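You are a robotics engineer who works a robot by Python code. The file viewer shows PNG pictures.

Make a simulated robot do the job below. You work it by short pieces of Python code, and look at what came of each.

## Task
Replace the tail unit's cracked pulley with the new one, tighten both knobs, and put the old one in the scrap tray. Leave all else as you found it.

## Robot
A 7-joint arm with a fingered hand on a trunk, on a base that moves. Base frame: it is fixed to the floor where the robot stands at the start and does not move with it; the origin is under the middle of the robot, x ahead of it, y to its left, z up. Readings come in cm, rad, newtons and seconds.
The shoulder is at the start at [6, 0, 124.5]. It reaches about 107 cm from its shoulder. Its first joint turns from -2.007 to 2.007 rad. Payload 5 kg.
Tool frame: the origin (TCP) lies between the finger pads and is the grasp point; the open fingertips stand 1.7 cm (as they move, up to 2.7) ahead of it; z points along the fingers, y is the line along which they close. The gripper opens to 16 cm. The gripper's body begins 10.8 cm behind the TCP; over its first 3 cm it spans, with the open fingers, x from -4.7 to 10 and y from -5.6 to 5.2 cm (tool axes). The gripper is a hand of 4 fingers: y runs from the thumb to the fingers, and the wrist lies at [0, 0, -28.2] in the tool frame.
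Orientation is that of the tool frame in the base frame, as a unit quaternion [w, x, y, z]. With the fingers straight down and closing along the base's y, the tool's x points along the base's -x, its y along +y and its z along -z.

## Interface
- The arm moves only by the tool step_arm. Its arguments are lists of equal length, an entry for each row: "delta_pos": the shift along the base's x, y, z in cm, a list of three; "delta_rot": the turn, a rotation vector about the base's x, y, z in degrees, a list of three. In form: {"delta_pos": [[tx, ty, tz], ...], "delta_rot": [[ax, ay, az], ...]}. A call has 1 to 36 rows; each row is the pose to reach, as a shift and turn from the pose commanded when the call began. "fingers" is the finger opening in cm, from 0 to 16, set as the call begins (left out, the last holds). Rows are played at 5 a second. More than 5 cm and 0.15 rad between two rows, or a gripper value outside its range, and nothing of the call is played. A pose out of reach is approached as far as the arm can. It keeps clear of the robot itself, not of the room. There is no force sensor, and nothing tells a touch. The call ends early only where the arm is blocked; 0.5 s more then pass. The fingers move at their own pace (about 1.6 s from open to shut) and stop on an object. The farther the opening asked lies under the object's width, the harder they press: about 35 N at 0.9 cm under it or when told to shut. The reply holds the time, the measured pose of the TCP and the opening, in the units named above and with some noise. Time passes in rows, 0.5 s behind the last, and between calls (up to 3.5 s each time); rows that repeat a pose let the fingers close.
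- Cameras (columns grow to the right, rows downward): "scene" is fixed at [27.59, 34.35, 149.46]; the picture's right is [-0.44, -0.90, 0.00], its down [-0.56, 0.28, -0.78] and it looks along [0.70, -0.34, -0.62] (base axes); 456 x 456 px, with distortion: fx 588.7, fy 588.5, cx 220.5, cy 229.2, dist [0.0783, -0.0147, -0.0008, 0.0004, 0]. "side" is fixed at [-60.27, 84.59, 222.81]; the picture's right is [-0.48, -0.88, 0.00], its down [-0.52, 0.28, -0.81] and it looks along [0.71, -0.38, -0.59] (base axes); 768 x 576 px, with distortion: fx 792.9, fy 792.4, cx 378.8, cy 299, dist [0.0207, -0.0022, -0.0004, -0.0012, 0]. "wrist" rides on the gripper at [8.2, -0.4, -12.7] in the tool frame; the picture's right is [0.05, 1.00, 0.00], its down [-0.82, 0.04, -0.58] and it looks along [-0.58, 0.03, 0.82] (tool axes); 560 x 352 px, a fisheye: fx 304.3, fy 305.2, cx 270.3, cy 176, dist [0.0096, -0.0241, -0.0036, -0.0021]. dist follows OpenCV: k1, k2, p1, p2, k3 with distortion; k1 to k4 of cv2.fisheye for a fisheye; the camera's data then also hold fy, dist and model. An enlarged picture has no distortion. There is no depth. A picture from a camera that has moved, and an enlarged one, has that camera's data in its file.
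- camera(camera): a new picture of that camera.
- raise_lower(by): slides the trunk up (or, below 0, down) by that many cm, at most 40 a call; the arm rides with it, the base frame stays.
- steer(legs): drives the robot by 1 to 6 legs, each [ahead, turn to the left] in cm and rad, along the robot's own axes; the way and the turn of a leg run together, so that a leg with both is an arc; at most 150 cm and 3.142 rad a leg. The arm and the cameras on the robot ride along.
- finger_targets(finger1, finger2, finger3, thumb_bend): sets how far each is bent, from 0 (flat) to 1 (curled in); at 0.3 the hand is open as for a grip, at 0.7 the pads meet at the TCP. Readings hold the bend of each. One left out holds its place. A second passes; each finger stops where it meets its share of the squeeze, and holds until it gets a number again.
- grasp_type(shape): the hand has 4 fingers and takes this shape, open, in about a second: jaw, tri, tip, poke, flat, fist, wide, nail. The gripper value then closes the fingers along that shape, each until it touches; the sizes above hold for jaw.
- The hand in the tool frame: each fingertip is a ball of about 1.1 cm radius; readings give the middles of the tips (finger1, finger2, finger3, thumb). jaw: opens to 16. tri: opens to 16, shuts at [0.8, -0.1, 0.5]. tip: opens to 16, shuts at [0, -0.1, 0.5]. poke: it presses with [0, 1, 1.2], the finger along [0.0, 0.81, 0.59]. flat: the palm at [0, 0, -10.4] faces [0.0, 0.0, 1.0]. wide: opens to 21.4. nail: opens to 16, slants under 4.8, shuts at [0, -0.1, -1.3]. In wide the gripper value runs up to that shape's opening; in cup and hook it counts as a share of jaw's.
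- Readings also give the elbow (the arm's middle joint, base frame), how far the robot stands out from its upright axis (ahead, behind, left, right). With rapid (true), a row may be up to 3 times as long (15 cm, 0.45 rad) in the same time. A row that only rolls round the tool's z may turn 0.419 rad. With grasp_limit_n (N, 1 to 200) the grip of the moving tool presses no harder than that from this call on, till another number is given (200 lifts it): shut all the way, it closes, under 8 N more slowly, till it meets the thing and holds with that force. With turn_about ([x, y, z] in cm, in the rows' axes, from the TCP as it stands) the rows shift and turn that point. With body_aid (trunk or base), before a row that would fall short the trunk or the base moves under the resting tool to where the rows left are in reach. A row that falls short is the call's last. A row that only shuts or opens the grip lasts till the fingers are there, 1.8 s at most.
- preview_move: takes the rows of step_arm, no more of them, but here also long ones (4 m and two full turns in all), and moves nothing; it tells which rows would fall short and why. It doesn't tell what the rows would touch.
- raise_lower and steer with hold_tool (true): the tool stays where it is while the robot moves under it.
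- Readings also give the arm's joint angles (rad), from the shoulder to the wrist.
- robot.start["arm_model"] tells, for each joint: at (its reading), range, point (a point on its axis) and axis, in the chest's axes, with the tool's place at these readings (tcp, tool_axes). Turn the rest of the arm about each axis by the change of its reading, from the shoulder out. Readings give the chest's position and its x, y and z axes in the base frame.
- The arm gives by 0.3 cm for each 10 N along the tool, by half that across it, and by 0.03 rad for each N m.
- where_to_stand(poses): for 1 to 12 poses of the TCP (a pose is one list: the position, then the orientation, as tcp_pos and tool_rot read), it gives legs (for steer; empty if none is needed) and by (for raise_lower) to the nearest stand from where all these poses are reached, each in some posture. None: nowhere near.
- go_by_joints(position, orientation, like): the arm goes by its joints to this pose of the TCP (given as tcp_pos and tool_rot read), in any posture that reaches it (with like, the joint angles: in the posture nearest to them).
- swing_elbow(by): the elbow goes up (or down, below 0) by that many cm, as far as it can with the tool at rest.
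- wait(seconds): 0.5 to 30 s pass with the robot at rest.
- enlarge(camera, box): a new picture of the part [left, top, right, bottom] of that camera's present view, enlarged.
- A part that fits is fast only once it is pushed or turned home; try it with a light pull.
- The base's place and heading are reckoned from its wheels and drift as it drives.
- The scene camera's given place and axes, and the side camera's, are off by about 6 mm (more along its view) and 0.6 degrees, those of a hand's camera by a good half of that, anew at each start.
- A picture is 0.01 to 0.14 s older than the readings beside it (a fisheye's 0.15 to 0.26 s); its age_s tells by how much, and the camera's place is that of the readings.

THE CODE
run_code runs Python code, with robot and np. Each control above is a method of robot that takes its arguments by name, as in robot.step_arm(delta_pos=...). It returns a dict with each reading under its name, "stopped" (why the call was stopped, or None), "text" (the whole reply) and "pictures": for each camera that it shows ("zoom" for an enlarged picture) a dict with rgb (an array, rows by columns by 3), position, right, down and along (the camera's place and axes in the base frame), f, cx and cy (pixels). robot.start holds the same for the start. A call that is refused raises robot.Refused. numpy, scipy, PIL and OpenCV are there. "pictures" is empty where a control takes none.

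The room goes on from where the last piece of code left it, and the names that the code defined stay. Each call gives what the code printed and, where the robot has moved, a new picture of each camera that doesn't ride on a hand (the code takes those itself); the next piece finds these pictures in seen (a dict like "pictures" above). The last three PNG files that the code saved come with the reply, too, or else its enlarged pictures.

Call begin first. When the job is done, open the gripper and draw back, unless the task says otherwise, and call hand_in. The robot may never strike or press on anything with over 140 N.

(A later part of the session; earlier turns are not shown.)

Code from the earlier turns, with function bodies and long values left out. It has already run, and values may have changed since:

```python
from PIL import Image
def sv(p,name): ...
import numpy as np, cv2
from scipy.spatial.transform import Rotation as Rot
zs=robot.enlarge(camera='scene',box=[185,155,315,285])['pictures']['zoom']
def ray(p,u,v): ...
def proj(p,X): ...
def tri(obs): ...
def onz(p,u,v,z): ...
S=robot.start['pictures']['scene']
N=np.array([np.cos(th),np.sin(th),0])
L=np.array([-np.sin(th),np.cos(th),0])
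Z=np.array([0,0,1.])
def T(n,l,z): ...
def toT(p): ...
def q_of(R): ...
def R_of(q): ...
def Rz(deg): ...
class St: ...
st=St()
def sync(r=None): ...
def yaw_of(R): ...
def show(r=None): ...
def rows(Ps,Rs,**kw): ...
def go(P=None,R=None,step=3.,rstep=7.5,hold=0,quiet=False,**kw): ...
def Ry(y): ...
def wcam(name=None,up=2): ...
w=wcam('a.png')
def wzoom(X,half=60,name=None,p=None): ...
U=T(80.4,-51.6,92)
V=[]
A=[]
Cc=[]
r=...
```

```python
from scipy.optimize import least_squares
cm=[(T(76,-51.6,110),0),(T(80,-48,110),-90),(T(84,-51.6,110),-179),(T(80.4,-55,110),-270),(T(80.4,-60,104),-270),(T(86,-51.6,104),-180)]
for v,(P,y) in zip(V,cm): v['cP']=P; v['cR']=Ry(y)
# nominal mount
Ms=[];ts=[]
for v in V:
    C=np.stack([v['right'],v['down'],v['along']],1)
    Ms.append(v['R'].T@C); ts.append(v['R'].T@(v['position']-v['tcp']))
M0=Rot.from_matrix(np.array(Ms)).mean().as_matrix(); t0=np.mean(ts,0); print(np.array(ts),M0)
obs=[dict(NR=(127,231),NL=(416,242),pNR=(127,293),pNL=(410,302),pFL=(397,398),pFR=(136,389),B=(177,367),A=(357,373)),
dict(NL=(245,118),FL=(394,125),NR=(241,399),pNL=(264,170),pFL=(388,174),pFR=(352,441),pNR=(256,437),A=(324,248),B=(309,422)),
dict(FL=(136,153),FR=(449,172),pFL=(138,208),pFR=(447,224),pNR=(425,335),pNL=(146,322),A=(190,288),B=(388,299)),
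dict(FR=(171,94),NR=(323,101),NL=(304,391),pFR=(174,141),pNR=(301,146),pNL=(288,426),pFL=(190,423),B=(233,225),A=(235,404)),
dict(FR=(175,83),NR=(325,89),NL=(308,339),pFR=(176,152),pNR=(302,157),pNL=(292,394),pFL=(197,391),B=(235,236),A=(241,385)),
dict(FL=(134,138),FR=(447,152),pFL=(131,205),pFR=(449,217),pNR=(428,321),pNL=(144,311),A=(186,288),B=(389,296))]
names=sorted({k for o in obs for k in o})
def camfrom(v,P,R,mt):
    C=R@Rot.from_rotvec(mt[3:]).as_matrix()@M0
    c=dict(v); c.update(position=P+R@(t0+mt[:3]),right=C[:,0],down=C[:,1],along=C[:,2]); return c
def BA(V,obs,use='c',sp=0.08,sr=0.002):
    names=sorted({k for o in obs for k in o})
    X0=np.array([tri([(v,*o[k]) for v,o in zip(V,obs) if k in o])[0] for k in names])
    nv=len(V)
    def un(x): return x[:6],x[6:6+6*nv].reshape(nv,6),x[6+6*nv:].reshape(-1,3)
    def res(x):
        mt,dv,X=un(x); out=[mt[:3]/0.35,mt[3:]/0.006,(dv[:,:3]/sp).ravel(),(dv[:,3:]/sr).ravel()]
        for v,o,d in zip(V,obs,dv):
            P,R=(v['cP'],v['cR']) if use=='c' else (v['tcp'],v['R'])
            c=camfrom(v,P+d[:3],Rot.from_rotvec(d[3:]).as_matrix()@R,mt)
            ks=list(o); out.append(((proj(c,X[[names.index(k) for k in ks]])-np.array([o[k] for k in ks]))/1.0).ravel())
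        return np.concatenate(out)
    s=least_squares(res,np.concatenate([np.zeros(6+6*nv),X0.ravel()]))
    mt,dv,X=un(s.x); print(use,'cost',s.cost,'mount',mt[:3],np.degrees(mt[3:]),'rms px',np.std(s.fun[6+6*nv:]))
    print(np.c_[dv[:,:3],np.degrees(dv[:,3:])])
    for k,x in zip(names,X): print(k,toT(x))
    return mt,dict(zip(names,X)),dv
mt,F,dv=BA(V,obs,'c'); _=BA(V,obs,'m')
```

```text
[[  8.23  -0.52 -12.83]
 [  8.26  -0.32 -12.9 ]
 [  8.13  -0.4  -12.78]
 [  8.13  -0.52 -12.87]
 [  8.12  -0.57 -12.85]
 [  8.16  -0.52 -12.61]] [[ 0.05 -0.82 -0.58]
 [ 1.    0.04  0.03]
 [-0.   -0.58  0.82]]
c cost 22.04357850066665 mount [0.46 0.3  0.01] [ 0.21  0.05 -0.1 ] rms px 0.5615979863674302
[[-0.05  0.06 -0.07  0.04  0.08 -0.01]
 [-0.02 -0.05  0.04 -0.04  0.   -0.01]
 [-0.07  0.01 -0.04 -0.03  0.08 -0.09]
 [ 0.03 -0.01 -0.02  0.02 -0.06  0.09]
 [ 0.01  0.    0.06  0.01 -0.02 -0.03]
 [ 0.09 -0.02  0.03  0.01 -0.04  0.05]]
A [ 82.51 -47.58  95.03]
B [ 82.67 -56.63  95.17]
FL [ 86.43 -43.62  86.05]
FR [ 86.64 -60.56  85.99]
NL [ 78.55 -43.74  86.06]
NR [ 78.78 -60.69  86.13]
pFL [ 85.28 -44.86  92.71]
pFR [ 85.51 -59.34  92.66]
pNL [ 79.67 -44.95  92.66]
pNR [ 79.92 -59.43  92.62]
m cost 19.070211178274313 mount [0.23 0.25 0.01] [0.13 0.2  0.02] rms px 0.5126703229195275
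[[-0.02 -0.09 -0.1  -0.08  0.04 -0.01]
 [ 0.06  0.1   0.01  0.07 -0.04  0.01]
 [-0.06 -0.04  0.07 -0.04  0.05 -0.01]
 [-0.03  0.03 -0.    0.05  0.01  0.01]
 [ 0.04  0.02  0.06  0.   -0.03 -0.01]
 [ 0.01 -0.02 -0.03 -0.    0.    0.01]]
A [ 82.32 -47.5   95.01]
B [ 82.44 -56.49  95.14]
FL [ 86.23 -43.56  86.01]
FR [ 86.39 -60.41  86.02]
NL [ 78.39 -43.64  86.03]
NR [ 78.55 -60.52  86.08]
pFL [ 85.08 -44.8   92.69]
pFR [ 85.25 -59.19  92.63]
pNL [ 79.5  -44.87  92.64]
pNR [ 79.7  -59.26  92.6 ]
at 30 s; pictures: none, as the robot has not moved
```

```python
def cc(v,m=None): return camfrom(v,v['cP'],v['cR'],mt if m is None else m)
def ortho(c,cen,half=3,px=60,grid=1.):
    # top view: up = +n, left = +l
    n=int(2*half*px); a=(np.arange(n)+0.5)/px-half
    ll,nn=np.meshgrid(cen[1]-a,cen[0]-a)
    X=nn.reshape(-1,1)*N+ll.reshape(-1,1)*L+cen[2]*Z
    Xc=X-c['position']; x=Xc@c['right']/(Xc@c['along']); y=Xc@c['down']/(Xc@c['along'])
    if c.get('model'): uv=proj(c,X)
    else: uv=np.c_[c['f']*x+c['cx'],c['f']*y+c['cy']]
    im=cv2.remap(c['rgb'],uv[:,0].reshape(n,n).astype('f4'),uv[:,1].reshape(n,n).astype('f4'),cv2.INTER_CUBIC)
    return im
def gam(im,g=0.6): return (255*(im/255.)**g).astype('u1')
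def deco(im,half,px,circ=()):
    im=im.copy(); n=im.shape[0]; c=n//2
    for k in range(-int(half),int(half)+1):
        cv2.line(im,(int(c+k*px),c-4),(int(c+k*px),c+4),(255,0,0),1); cv2.line(im,(c-4,int(c+k*px)),(c+4,int(c+k*px)),(255,0,0),1)
    for r in circ: cv2.circle(im,(c,c),int(round(r*px)),(0,255,0),1,cv2.LINE_AA)
    return im
ims=[[deco(gam(ortho(cc(v),[*toT(F[k])[:2],95.1],2.2,45)),2.2,45,[1.65]) for v in V] for k in 'AB']
Image.fromarray(np.vstack([np.hstack(x) for x in ims])).save('a.png')
go(T(78,-51.6,110),Ry(-180))
for s in ['tri','tip','nail','jaw']:
    r=robot.grasp_type(shape=s); print(s,r['opening'],r['bend'],r['fingertips'])
    for o in (6,3.3):
        r=go(fingers=o,hold=6,quiet=True); print('   ',r['opening'],r['bend'],r['fingertips'])
    if s=='tri': wcam('b.png')
    if s=='tip': wcam('c.png')
```

```text
t 30.9 T [ 78.06 -51.4  110.05] yaw -180.1 err [0.06 0.2  0.05] rerr [-0.03 -0.11 -0.09] open 15.99 q [ 0.76  0.23  0.33  2.09 -0.36  0.98  0.96] stop None
tri 15.99 [0.3, 0.3, 0.02, 0.27] [[3.04, 9.02, 0.61], [0.01, 9.03, 0.58], [-3.04, 12.42, -1.44], [0.07, -9.28, 0.38]]
    6.03 [0.55, 0.55, 0.01, 0.55] [[2.96, 4.12, 0.64], [0.1, 4.12, 0.6], [-3.0, 12.52, -1.47], [-0.01, -4.24, 0.42]]
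    3.18 [0.62, 0.62, 0.02, 0.62] [[3.03, 2.69, 0.71], [0.01, 2.73, 0.71], [-2.96, 12.47, -1.46], [0.05, -2.88, 0.48]]
tip 15.97 [0.04, 0.31, 0.02, 0.32] [[3.01, 12.18, -1.13], [0.01, 8.87, 0.72], [-2.96, 12.47, -1.46], [0.01, -8.94, 0.58]]
    5.92 [0.02, 0.55, 0.02, 0.55] [[3.0, 12.35, -1.46], [-0.01, 3.95, 0.63], [-2.99, 12.49, -1.48], [-0.02, -4.2, 0.42]]
    3.26 [0.01, 0.62, 0.01, 0.62] [[3.07, 12.49, -1.49], [-0.07, 2.57, 0.56], [-2.99, 12.49, -1.48], [0.0, -2.91, 0.36]]
nail 15.98 [0.01, 0.3, 0.01, 0.32] [[3.07, 12.49, -1.49], [-0.04, 8.99, 0.67], [-2.99, 12.49, -1.48], [0.07, -8.91, 0.54]]
    5.81 [0.01, 0.57, 0.02, 0.44] [[3.07, 12.49, -1.49], [-0.01, 4.04, -0.35], [-2.99, 12.49, -1.48], [-0.05, -4.19, -0.5]]
    3.27 [0.02, 0.67, 0.02, 0.52] [[2.92, 12.32, -1.34], [0.0, 2.74, -1.18], [-2.98, 12.35, -1.29], [-0.03, -2.9, -1.38]]
jaw 15.89 [0.3, 0.32, 0.3, 0.32] [[3.0, 9.1, 0.69], [0.03, 8.71, 0.8], [-2.96, 9.03, 0.56], [0.02, -8.97, 0.55]]
    6.03 [0.55, 0.55, 0.55, 0.55] [[2.95, 4.0, 0.58], [0.01, 3.96, 0.55], [-3.02, 4.12, 0.67], [-0.02, -4.13, 0.45]]
    3.21 [0.62, 0.62, 0.62, 0.62] [[3.02, 2.72, 0.78], [0.02, 2.74, 0.65], [-2.99, 2.65, 0.75], [-0.01, -2.91, 0.38]]
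at 57 s; pictures: scene, side, a.png, b.png, c.png
```

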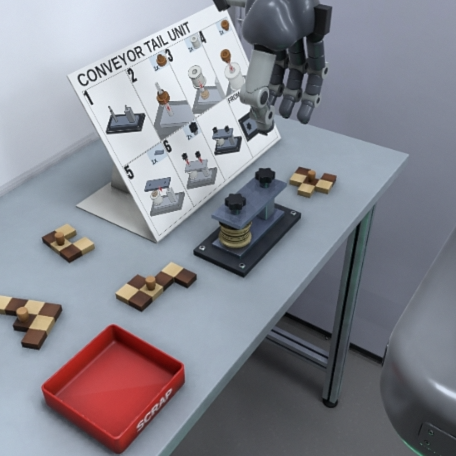

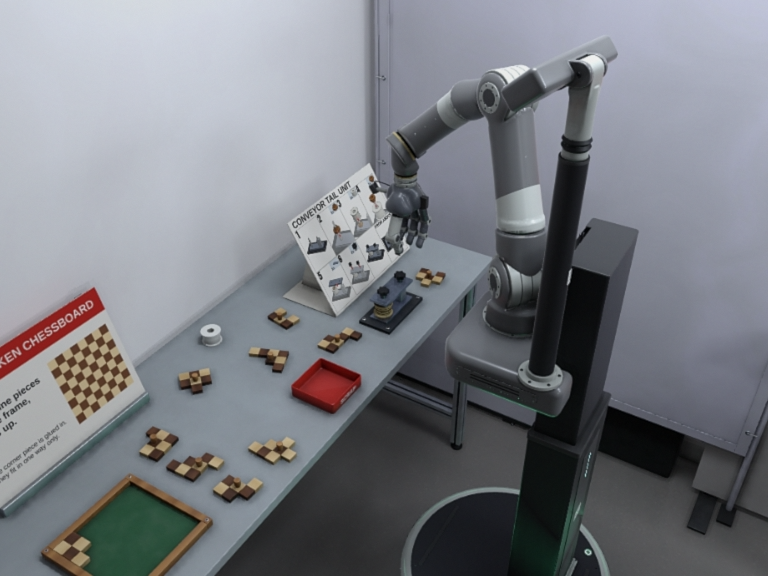

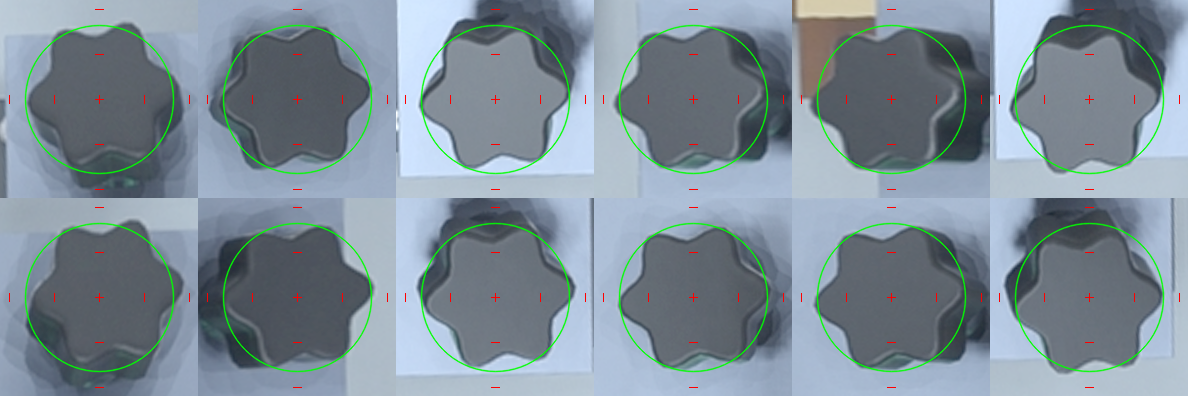

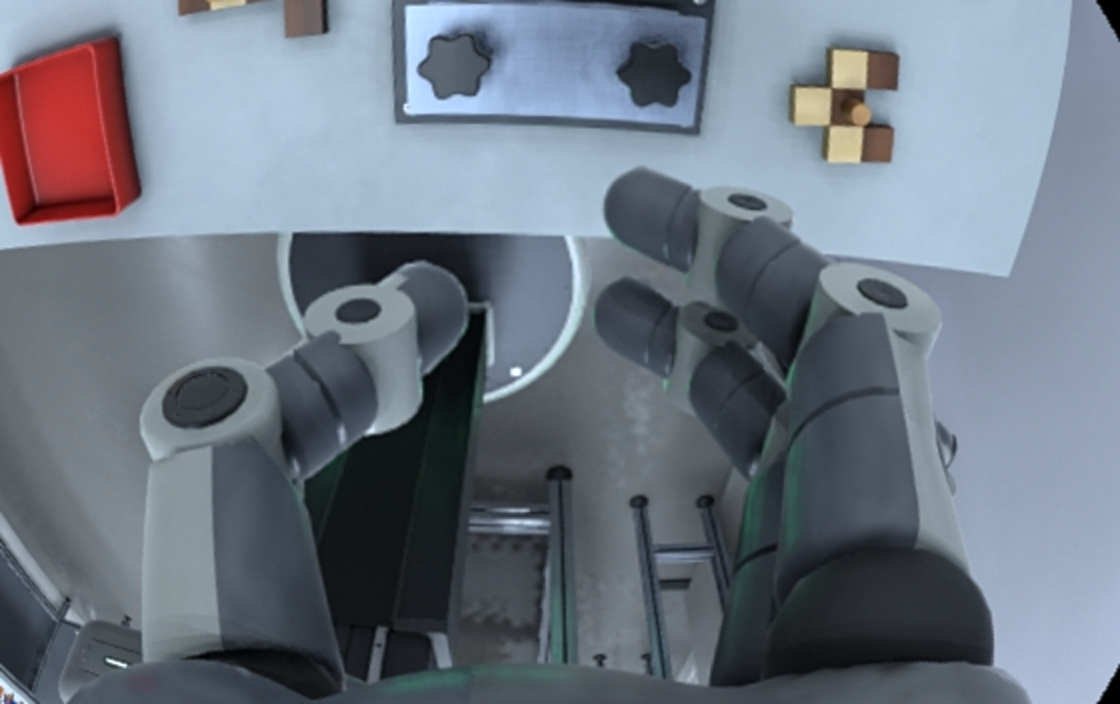

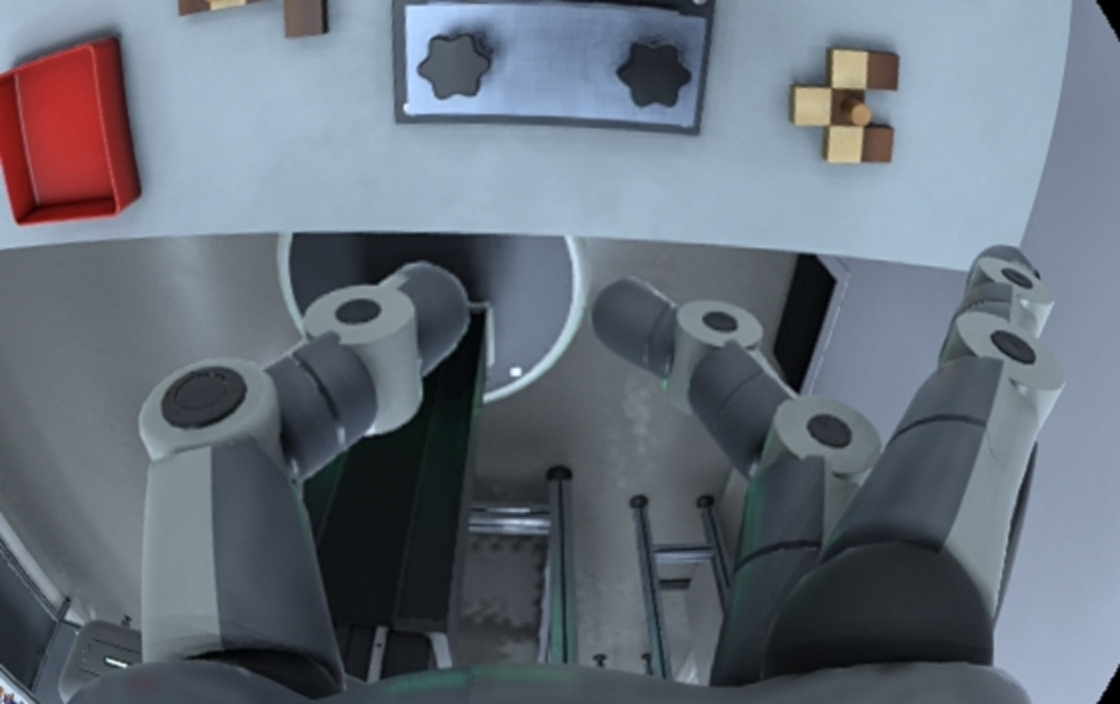

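```python
c0=tri([(cc(V[0]),412,451),(cc(V[3]),79,404),(cc(V[4]),91,349)]); print('card low corner',toT(c0[0]),c0[1])
print('card top corner',[toT(x) if i==0 else x for i,x in enumerate(tri([(S,68,73),(w,508/2,700/2)]))])
print('p2 corners',toT(tri([(cc(V[3]),163,449),(cc(V[4]),172,386),(cc(V[0]),472,391)])[0]))
def snap(X,half=45,name=None):
    z=wzoom(X,half,name); z['cP']=st.P.copy(); z['cR']=st.R.copy(); return z
KA=toT(F['A']); KB=toT(F['B'])
r=robot.grasp_type(shape='tip'); st.r=r
go(T(KA[0],KA[1],104),Ry(-205),fingers=5.5)
go(T(KA[0],KA[1],98.5),hold=2)
z1=snap(F['A'],45,'a.png')
go(R=Ry(-25),rstep=12,hold=2)
z2=snap(F['A'],45,'b.png')
Image.fromarray(np.hstack([deco(gam(ortho(cc(z),[*KA[:2],95.1],2.5,90)),2.5,90,[1.68,1.3]) for z in (z1,z2)])).save('c.png')
```

```text
card low corner [ 94.14 -41.42  85.44] [0.09, 0.02, 0.07]
card top corner [array([106.31, -40.59, 113.48]), [0.92, 0.92]]
p2 corners [ 88.48 -38.27  85.8 ]
t 59.0 T [ 82.35 -47.43 103.94] yaw -205.2 err [-0.16  0.15 -0.06] rerr [ 0.11  0.2  -0.19] open 9.47 q [ 0.59  0.39  0.29  2.05 -0.38  0.85  1.6 ] stop None
t 60.4 T [ 82.13 -47.47  98.31] yaw -205.0 err [-0.38  0.11 -0.19] rerr [-0.05  0.15  0.04] open 5.59 q [ 0.56  0.49  0.25  2.07 -0.38  0.7   1.67] stop None
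t 64.1 T [ 82.34 -47.6   98.37] yaw -25.0 err [-0.17 -0.02 -0.13] rerr [-0.3   0.16  0.04] open 5.59 q [ 1.06  0.67  0.87  2.07 -1.    0.89 -1.06] stop None
at 64 s; pictures: scene, side, a.png, b.png, c.png
```

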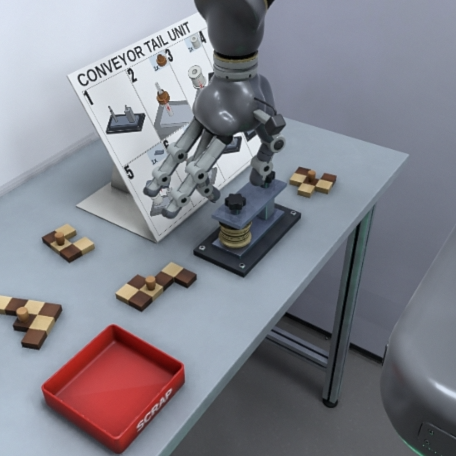

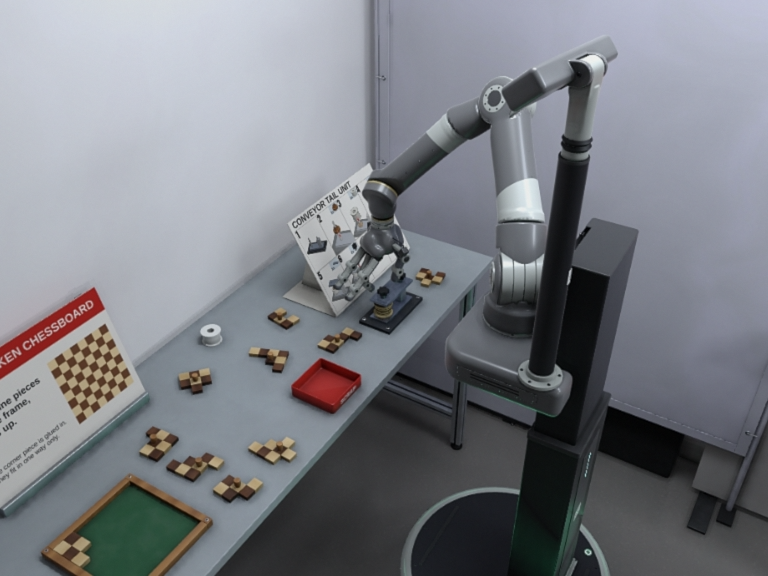

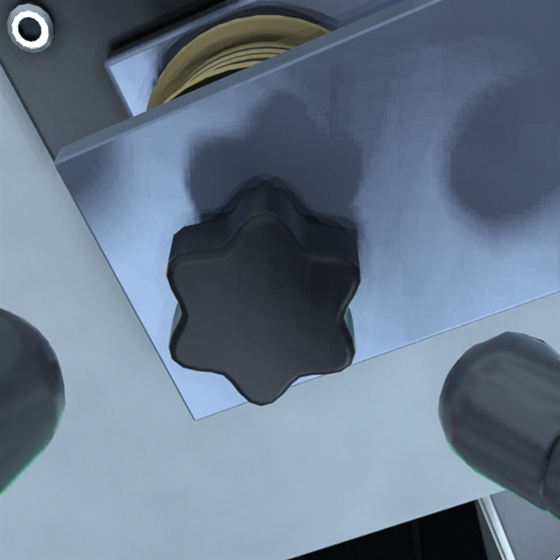

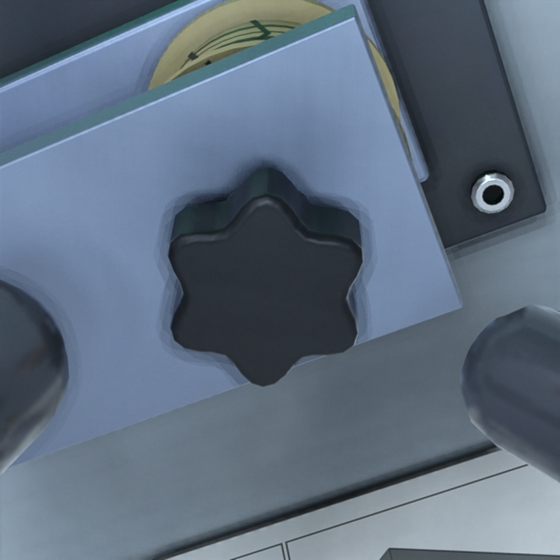

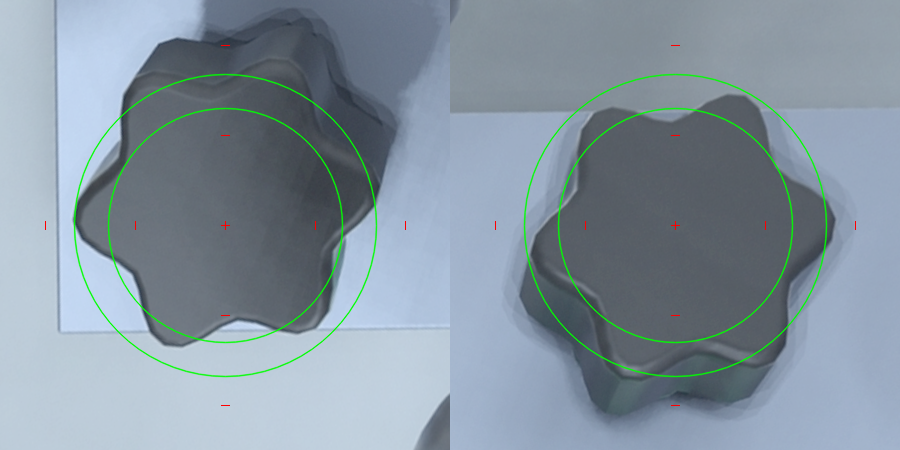

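```python
V+= [z1,z2]
obs+=[dict(FL=(30,28),pFL=(55,163),pNL=(194,420),A=(263,311)),dict(FL=(492,192),pNL=(356,17),pFL=(462,308),A=(265,294))]
mt,F,dv=BA(V,obs,'c'); _=BA(V,obs,'m')
# FK from joint readings
AM=robot.start['arm_model']
def fk(r):
    q=np.array(r['joint angles'])-np.array(AM['at'])
    p=np.array(AM['tcp'],float); R=np.array(AM['tool_axes'],float).T
    for i in range(6,-1,-1):
        a=np.array(AM['axis'][i],float); a/=np.linalg.norm(a); o=np.array(AM['point'][i],float)
        Q=Rot.from_rotvec(a*q[i]).as_matrix(); p=o+Q@(p-o); R=Q@R
    C=np.array(r['chest axes']).T
    return np.array(r['chest position'])+C@p, C@R
print(toT(fk(st.r)[0]),toT(st.r['tcp_pos']),toT(st.P))
```

```text
c cost 29.80708182555056 mount [0.27 0.38 0.01] [0.19 0.22 0.18] rms px 0.5782534749672315
[[-0.05  0.04 -0.08  0.02  0.09 -0.01]
 [-0.05 -0.03  0.05 -0.04  0.04  0.  ]
 [-0.05  0.05 -0.07 -0.02  0.07 -0.11]
 [ 0.07 -0.02 -0.03  0.02 -0.08  0.07]
 [ 0.04 -0.01  0.07  0.   -0.02 -0.04]
 [ 0.12  0.01  0.02  0.02 -0.06  0.01]
 [-0.13 -0.09  0.03 -0.03  0.01  0.03]
 [ 0.04  0.05  0.02  0.05 -0.04  0.02]]
A [ 82.53 -47.64  95.15]
B [ 82.64 -56.61  95.27]
FL [ 86.43 -43.66  85.99]
FR [ 86.58 -60.56  86.1 ]
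NL [ 78.6  -43.75  86.11]
NR [ 78.74 -60.64  86.2 ]
pFL [ 85.3  -44.93  92.75]
pFR [ 85.45 -59.33  92.75]
pNL [ 79.72 -44.95  92.72]
pNR [ 79.89 -59.39  92.71]
m cost 26.783359788323985 mount [0.26 0.36 0.  ] [0.13 0.14 0.28] rms px 0.5402665158638573
[[ 0.01 -0.15 -0.11 -0.12  0.03 -0.03]
 [ 0.03  0.04  0.01  0.03  0.01  0.01]
 [-0.08 -0.03  0.06 -0.05  0.08 -0.02]
 [ 0.01  0.03 -0.01  0.04 -0.01 -0.01]
 [ 0.06  0.02  0.05 -0.01 -0.03 -0.02]
 [-0.02 -0.03 -0.04 -0.02  0.02  0.  ]
 [ 0.03 -0.03  0.03 -0.   -0.05  0.01]
 [-0.04  0.15  0.01  0.09 -0.02  0.01]]
A [ 82.33 -47.56  95.08]
B [ 82.4  -56.53  95.19]
FL [ 86.19 -43.63  85.99]
FR [ 86.32 -60.46  86.09]
NL [ 78.41 -43.68  86.1 ]
NR [ 78.5  -60.53  86.15]
pFL [ 85.09 -44.87  92.7 ]
pFR [ 85.2  -59.24  92.68]
pNL [ 79.52 -44.89  92.68]
pNR [ 79.65 -59.29  92.65]
[ 82.42 -47.52  98.34] [ 82.34 -47.6   98.37] [ 82.51 -47.58  98.5 ]
at 64 s; pictures: none, as the robot has not moved
```

```python
KA=toT(F['A']); KB=toT(F['B'])
def turn(y0,y1,dz=0,rstep=15,hold=0,quiet=False,**kw):
    n=max(1,int(np.ceil(abs(y1-y0)/rstep-1e-6)))
    P0=st.P.copy(); done=0
    Ps=[P0+Z*dz*(i+1)/n for i in range(n)]; Rs=[Ry(y0+(y1-y0)*(i+1)/n) for i in range(n)]
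    per=min(36,max(1,int(170/abs((y1-y0)/n)))) if y1!=y0 else 36
    for i in range(0,n,per):
        h=hold if i+per>=n else 0
        r=rows((Ps[i:i+per]+[Ps[-1]]*h)[:36],(Rs[i:i+per]+[Rs[-1]]*h)[:36],**kw)
        if r['stopped']: break
    if not quiet: show()
    return r
def tips(): print('   tips',st.r['fingertips'][1],st.r['fingertips'][3],'open',st.r['opening'])
def szoom(box=[205,160,295,250],name=None,cam='scene'):
    z=robot.enlarge(camera=cam,box=box)['pictures']['zoom']
    if name: sv(z,name)
    return z
go(T(KA[0],KA[1],98.5),fingers=5.0,quiet=True)
turn(-25,-265,rstep=20)
go(T(KA[0],KA[1],95.05),step=1,hold=1)
za=snap(F['A'],60)
go(fingers=0,hold=5); tips()
zb=snap(F['A'],60); szoom(name='b.png')
turn(-265,-235,rstep=3,hold=2); tips()
zc=snap(F['A'],60)
def cat(ims,name): Image.fromarray(np.hstack([i['rgb'] if isinstance(i,dict) else i for i in ims])).save(name)
cat([za,zb,zc],'a.png')
```

```text
t 68.3 T [ 82.34 -47.75  98.49] yaw 94.6 err [-0.19 -0.11 -0.01] rerr [ 0.12 -0.19 -0.44] open 4.87 q [ 0.34  0.48 -0.01  2.07 -0.17  0.69  2.54] stop None
t 69.5 T [ 82.28 -47.67  94.95] yaw 95.0 err [-0.25 -0.03 -0.1 ] rerr [ 0.12 -0.19 -0.03] open 4.87 q [ 0.36  0.56  0.02  2.07 -0.17  0.59  2.58] stop None
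t 72.4 T [ 82.22 -47.67  94.97] yaw 94.8 err [-0.31 -0.03 -0.08] rerr [-0.06  0.1  -0.18] open 3.14 q [ 0.36  0.56  0.01  2.07 -0.17  0.6   2.59] stop None
   tips [0.01, 2.78, 0.71] [-0.03, -2.7, 0.43] open 3.14
t 75.0 T [ 82.37 -47.74  94.88] yaw 125.0 err [-0.17 -0.1  -0.17] rerr [-0.18  0.32  0.04] open 2.86 q [ 0.45  0.56  0.12  2.06 -0.29  0.61  2.16] stop None
   tips [0.02, 2.22, 0.43] [0.0, -2.44, 0.34] open 2.86
at 75 s; pictures: scene, side, b.png, a.png
```

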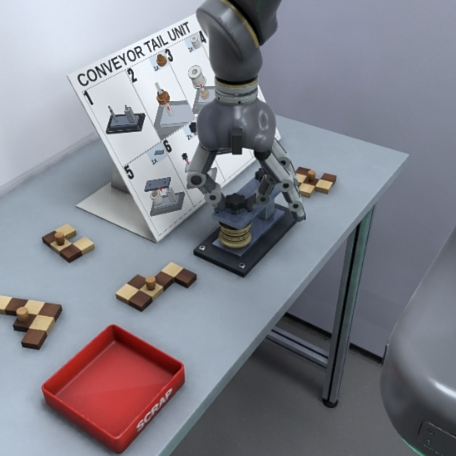

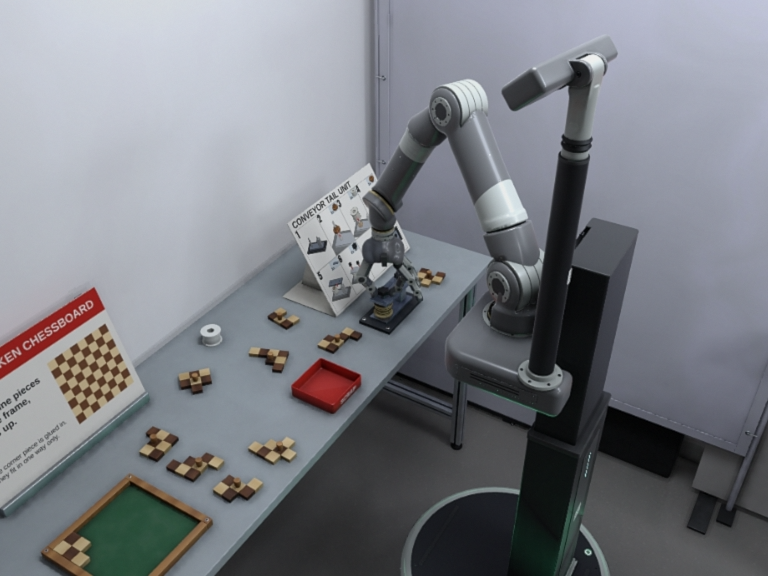

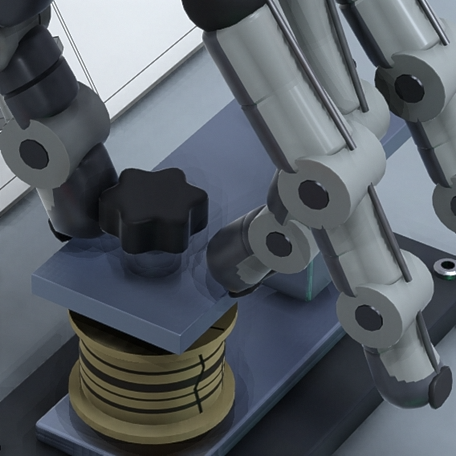

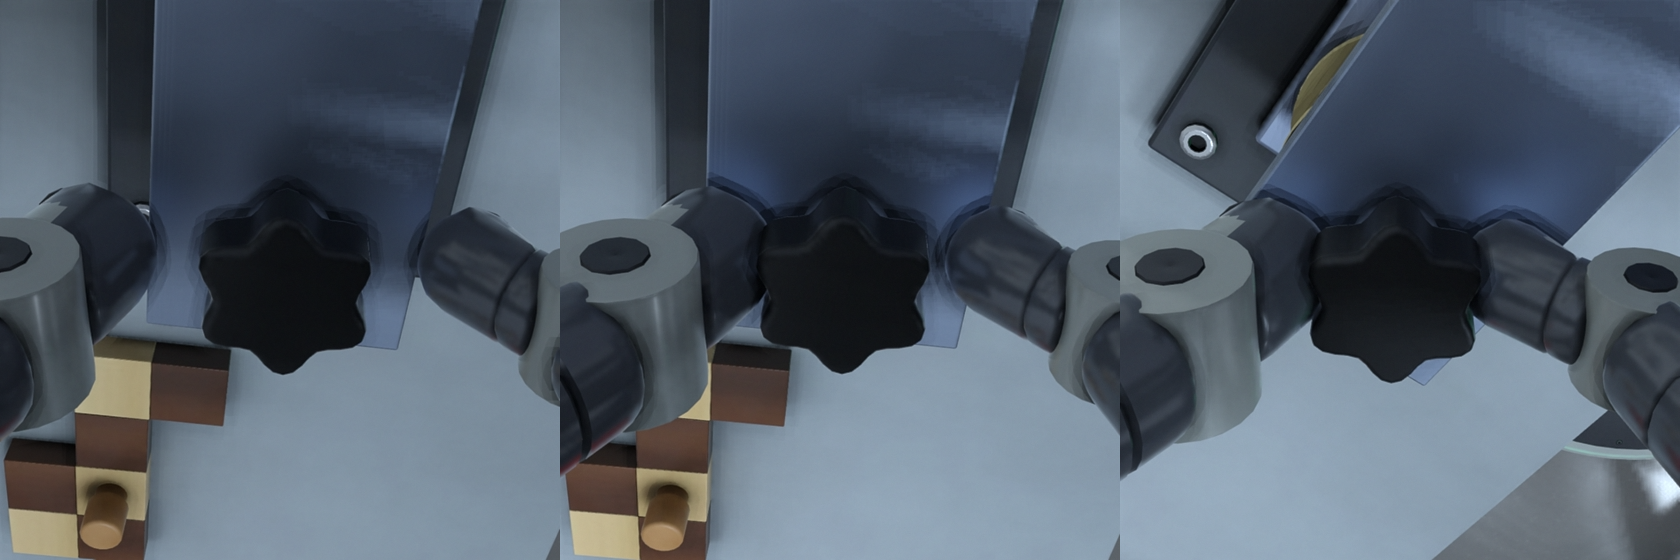

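```python
def over(z,pts,rad=None,col=(255,0,0),im=None):
    c=cc(z) if 'cP' in z else z
    im=gam(z['rgb']).copy() if im is None else im
    for X in pts:
        u,v=proj(c,X)[0]; cv2.circle(im,(int(round(u)),int(round(v))),2,col,-1)
        if rad: cv2.circle(im,(int(round(u)),int(round(v))),int(c['f']*rad/((X-c['position'])@c['along'])),col,1)
    return im
tp=[st.P+st.R@np.array(st.r['fingertips'][i]) for i in (1,3)]
zz=szoom([215,180,265,230])
# scene camera offset from known points
for k,(u,v) in dict(FL=(59,325),NL=(199,388),NR=(380,203),A=(177,153),B=(281,64),pNL=(196,249)).items(): print(k,proj(zs,F[k])[0]-[u,v])
cat([over(zc,tp,1.1),cv2.resize(gam(zz['rgb']),(560,560))],'a.png')
```

```text
FL [-29.    -4.15]
NL [-29.2   -8.56]
NR [-32.93  -9.87]
A [-30.9   -3.33]
B [-33.61  -7.85]
pNL [-30.51  -5.  ]
at 75 s; pictures: a.png
```

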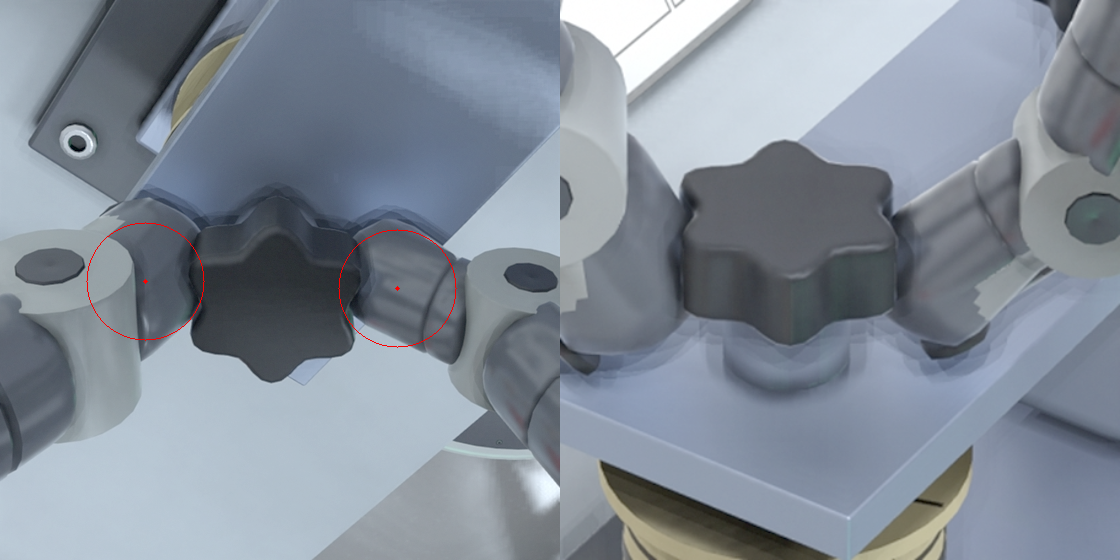

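```python
def fullc(v):
    p=dict(v['full']); return camfrom(p,v['cP'],v['cR'],mt)
up=lambda p:cv2.resize(p['rgb'],None,fx=2,fy=2,interpolation=cv2.INTER_CUBIC)
Image.fromarray(up(V[0]['full'])).save('a.png'); Image.fromarray(up(V[1]['full'])).save('b.png'); Image.fromarray(up(V[3]['full'])).save('c.png')
```

```text
at 75 s; pictures: a.png, b.png, c.png
```

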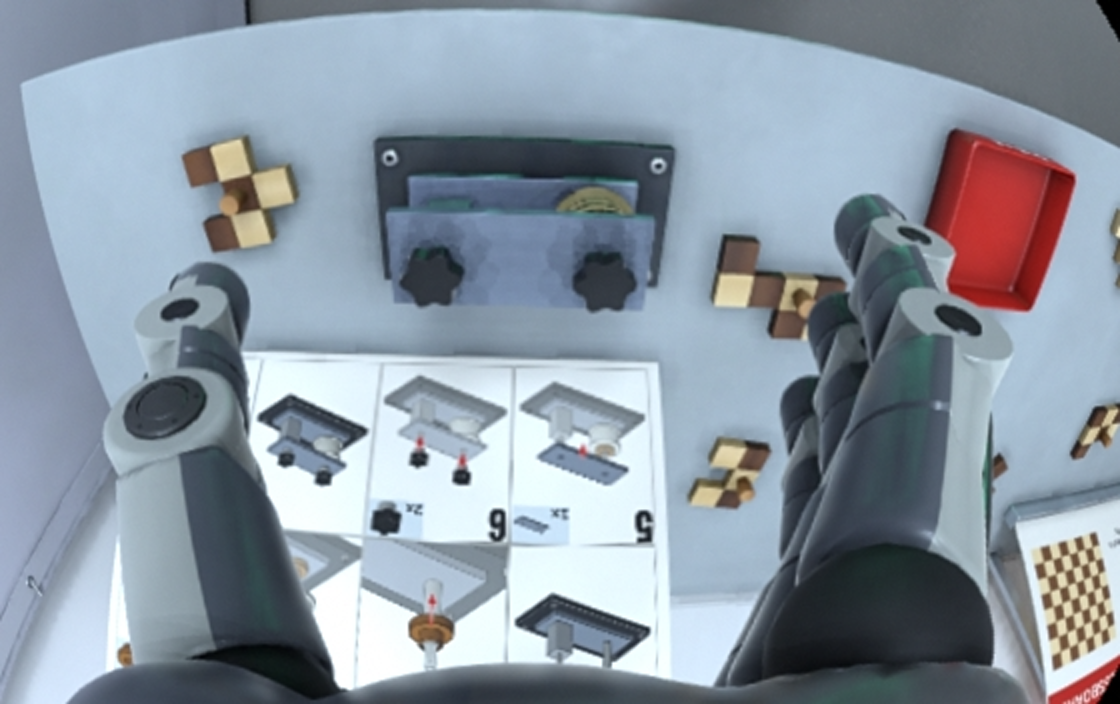

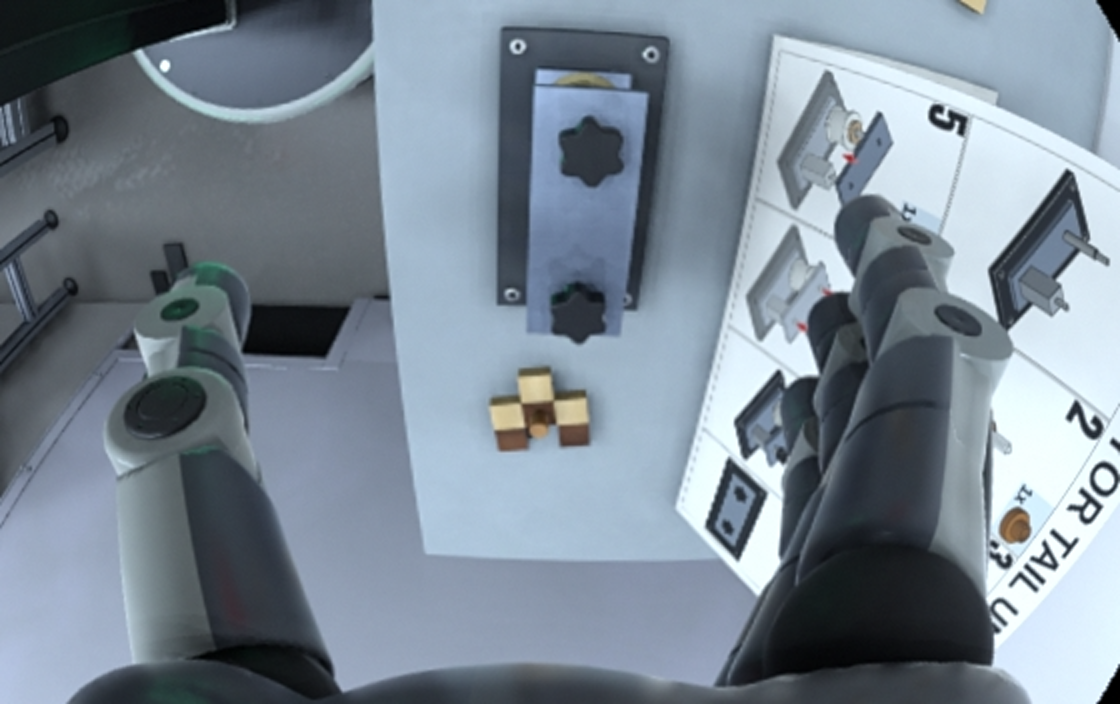

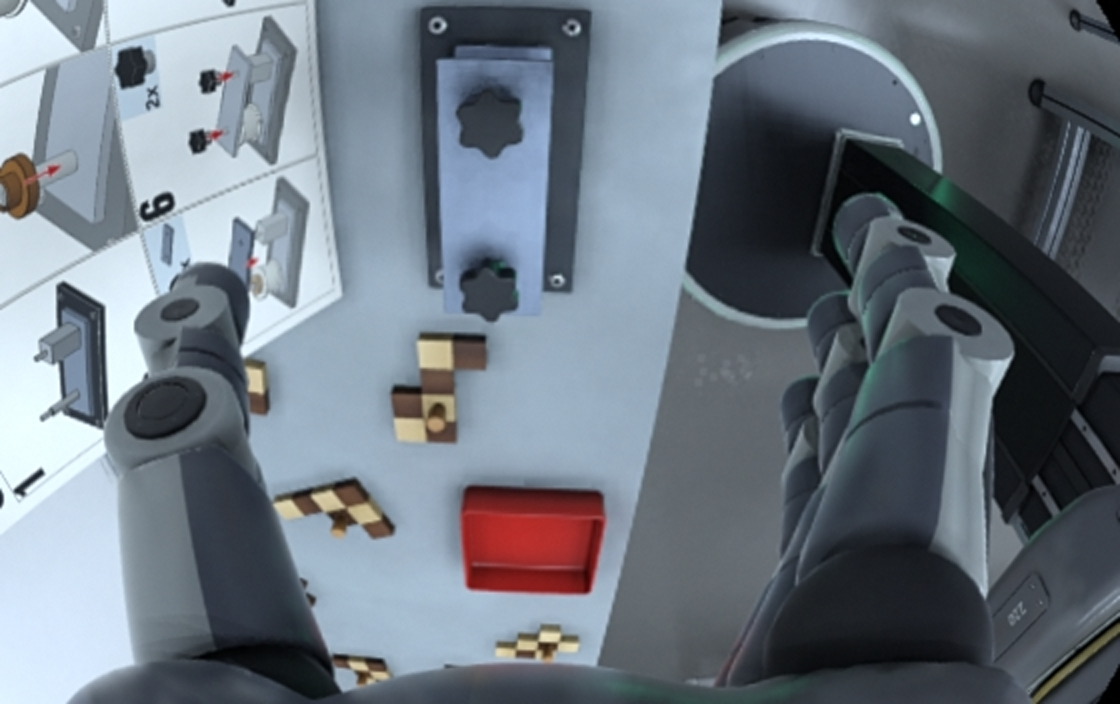

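```python
f0,f1,f3=fullc(V[0]),fullc(V[1]),fullc(V[3])
def t2(*a):
    X,e=tri([(c,(u-0.5)/2,(v-0.5)/2) for c,u,v in a]); return toT(X),e
print('mid line left end',t2((f0,654,545),(f1,969,116)))
print('mid line 5/6',t2((f0,509,546),(f3,139,231)))
print('mid line 6/7',t2((f0,364,542),(f3,108,44)))
print('low corner',t2((f0,658,363),(f1,774,36),(f3,342,295)))
print('table corner',t2((f0,21,86),(f1,426,553)))
print('tray rim near-right',t2((f0,951,129),(f3,604,493)))
zt=85.0
for c,u,v in [(f0,400,10),(f0,800,43),(f3,720,0),(f3,598,665),(f1,372,0)]: print('edge',toT(onz(c,u/2,v/2,zt)))
for c,u,v in [(f3,418,338),(f3,487,340),(f3,487,370),(f3,458,442),(f3,396,442),(f3,391,392),(f0,292,168),(f0,297,202),(f0,245,138),(f0,183,153),(f0,272,243)]: print('piece',toT(onz(c,u/2,v/2,zt+0.9)))
for u,v in [(462,494),(604,493),(594,592),(465,590)]: print('tray',toT(onz(f3,u/2,v/2,88.5)))
```

```text
mid line left end (array([100.9 , -42.31,  97.53]), [0.11, 0.11])
mid line 5/6 (array([100.99, -52.38,  97.76]), [0.11, 0.11])
mid line 6/7 (array([100.56, -62.31,  98.44]), [0.26, 0.26])
low corner (array([ 94.25, -41.48,  85.3 ]), [0.11, 0.07, 0.09])
table corner (array([ 70.18, -93.42,  84.51]), [0.27, 0.27])
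tray rim near-right (array([ 72.87, -22.53,  85.92]), [0.11, 0.11])
edge [ 69.57 -60.15  85.  ]
edge [ 69.58 -35.37  85.  ]
edge [ 69.8  -63.25  85.  ]
edge [68.86 15.31 85.  ]
edge [ 69.7  -40.84  85.  ]
piece [ 88.47 -38.37  85.9 ]
piece [ 83.34 -38.44  85.9 ]
piece [ 83.34 -35.7   85.9 ]
piece [ 85.84 -28.03  85.9 ]
piece [ 91.2  -27.62  85.9 ]
piece [ 91.05 -33.1   85.9 ]
piece [ 79.5  -67.65  85.9 ]
piece [ 81.94 -67.58  85.9 ]
piece [ 77.23 -70.89  85.9 ]
piece [ 77.93 -76.09  85.9 ]
piece [ 85.02 -69.98  85.9 ]
tray [ 85.38 -24.42  88.5 ]
tray [ 73.41 -25.21  88.5 ]
tray [72.51 -9.69 88.5 ]
tray [85.75 -9.25 88.5 ]
at 75 s; pictures: none, as the robot has not moved
```

```python
go(fingers=4.6,hold=1,quiet=True); go(T(KA[0],KA[1],95.4),quiet=True)
turn(-235,-295,rstep=15)   # knob valleys now at -235 mod 60
s0=szoom([215,180,265,230])
go(fingers=0,hold=3); tips()
turn(-295,-175,dz=0.03,rstep=10); tips()
turn(-175,-55,dz=0.03,rstep=10); tips()
turn(-55,5,dz=0.02,rstep=10,hold=1); tips()
z3=snap(F['A'],60)
go(fingers=4.6,hold=1,quiet=True)
turn(5,-295,rstep=20,hold=1)
s1=szoom([215,180,265,230])
cat([gam(s0['rgb']),gam(s1['rgb'])],'a.png'); sv(z3,'b.png')
```

```text
t 78.6 T [ 82.43 -47.71  95.3 ] yaw 64.8 err [-0.1  -0.07 -0.1 ] rerr [-0.04 -0.25 -0.22] open 4.69 q [ 0.14  0.56 -0.24  2.07  0.09  0.62  2.88] stop None
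t 81.3 T [ 82.35 -47.71  95.18] yaw 65.1 err [-0.18 -0.07 -0.22] rerr [0.   0.   0.11] open 2.85 q [ 0.14  0.56 -0.24  2.07  0.09  0.62  2.88] stop None
   tips [0.06, 2.17, 0.48] [-0.02, -2.4, 0.3] open 2.85
t 84.3 T [ 82.4  -47.68  95.23] yaw -176.2 err [-0.13 -0.04 -0.2 ] rerr [ 0.04 -0.36 -1.17] open 2.84 q [ 0.51  0.55  0.19  2.07 -0.35  0.61  1.18] stop None
   tips [0.06, 2.17, 0.48] [-0.02, -2.4, 0.3] open 2.84
t 87.1 T [ 82.67 -47.99  95.4 ] yaw -54.7 err [ 0.14 -0.35 -0.06] rerr [ 0.01 -0.32  0.29] open 2.78 q [ 0.9   0.65  0.64  2.06 -0.85  0.73 -0.59] stop None
   tips [0.06, 2.17, 0.48] [-0.03, -2.54, 0.31] open 2.78
t 88.7 T [ 82.95 -47.43  95.41] yaw 5.2 err [ 0.42  0.21 -0.07] rerr [-0.07 -0.34  0.17] open 2.78 q [ 1.02  0.73  0.82  2.06 -1.05  0.83 -1.51] stop None
   tips [0.06, 2.17, 0.48] [-0.03, -2.54, 0.31] open 2.78
t 95.0 T [ 82.28 -47.7   95.45] yaw 64.6 err [-0.25 -0.07 -0.03] rerr [-0.07  0.22 -0.38] open 4.71 q [ 0.07  0.57 -0.32  2.07  0.16  0.64  2.82] stop None
at 95 s; pictures: scene, side, a.png, b.png
```

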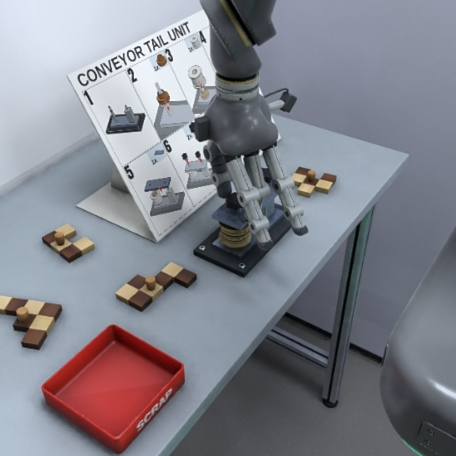

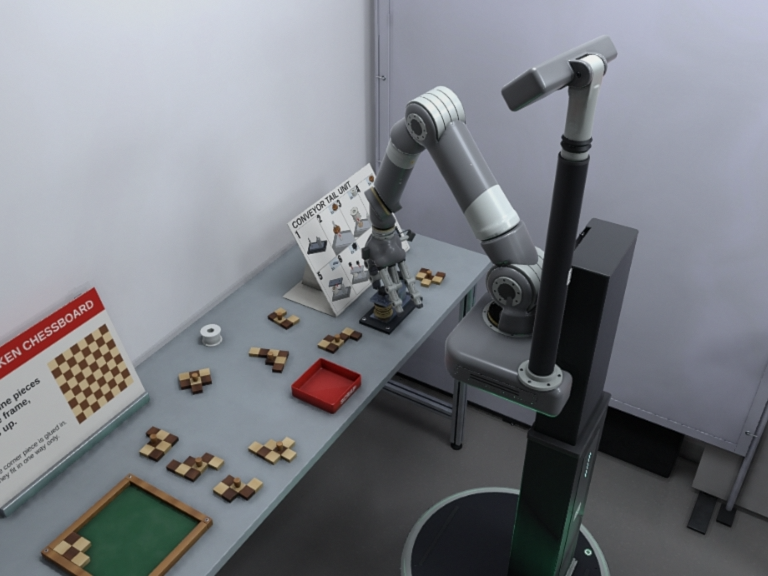

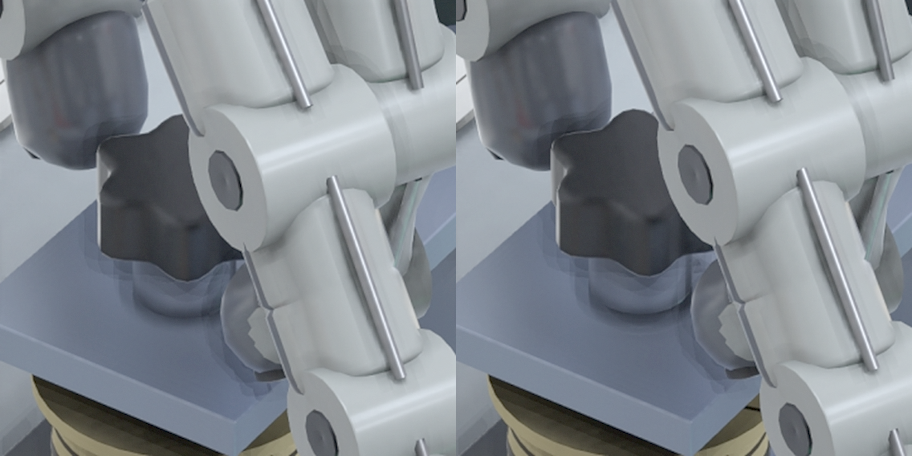

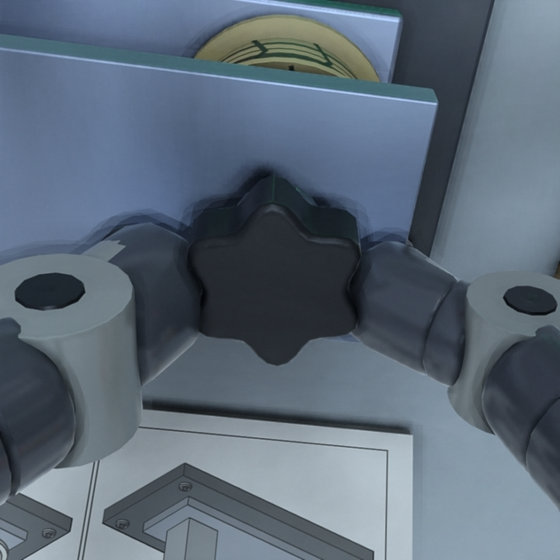

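```python
pts=[F[k] for k in ('pNL','pFL','NL','FL','A')]+[T(94.25,-41.48,85.3)]
print([proj(cc(z3),X)[0] for X in pts])
zn=snap(F['A'],60)
cat([over(z3,pts),over(zn,pts)],'a.png')
zq=szoom([185,155,315,285]); cat([zs,zq],'b.png')
```

```text
[array([438.41, 135.97]), array([382.78, 369.35]), array([459.57,   0.93]), array([397.88, 270.17]), array([278.58, 311.19]), array([410.72, 452.94])]
at 95 s; pictures: a.png, b.png
```

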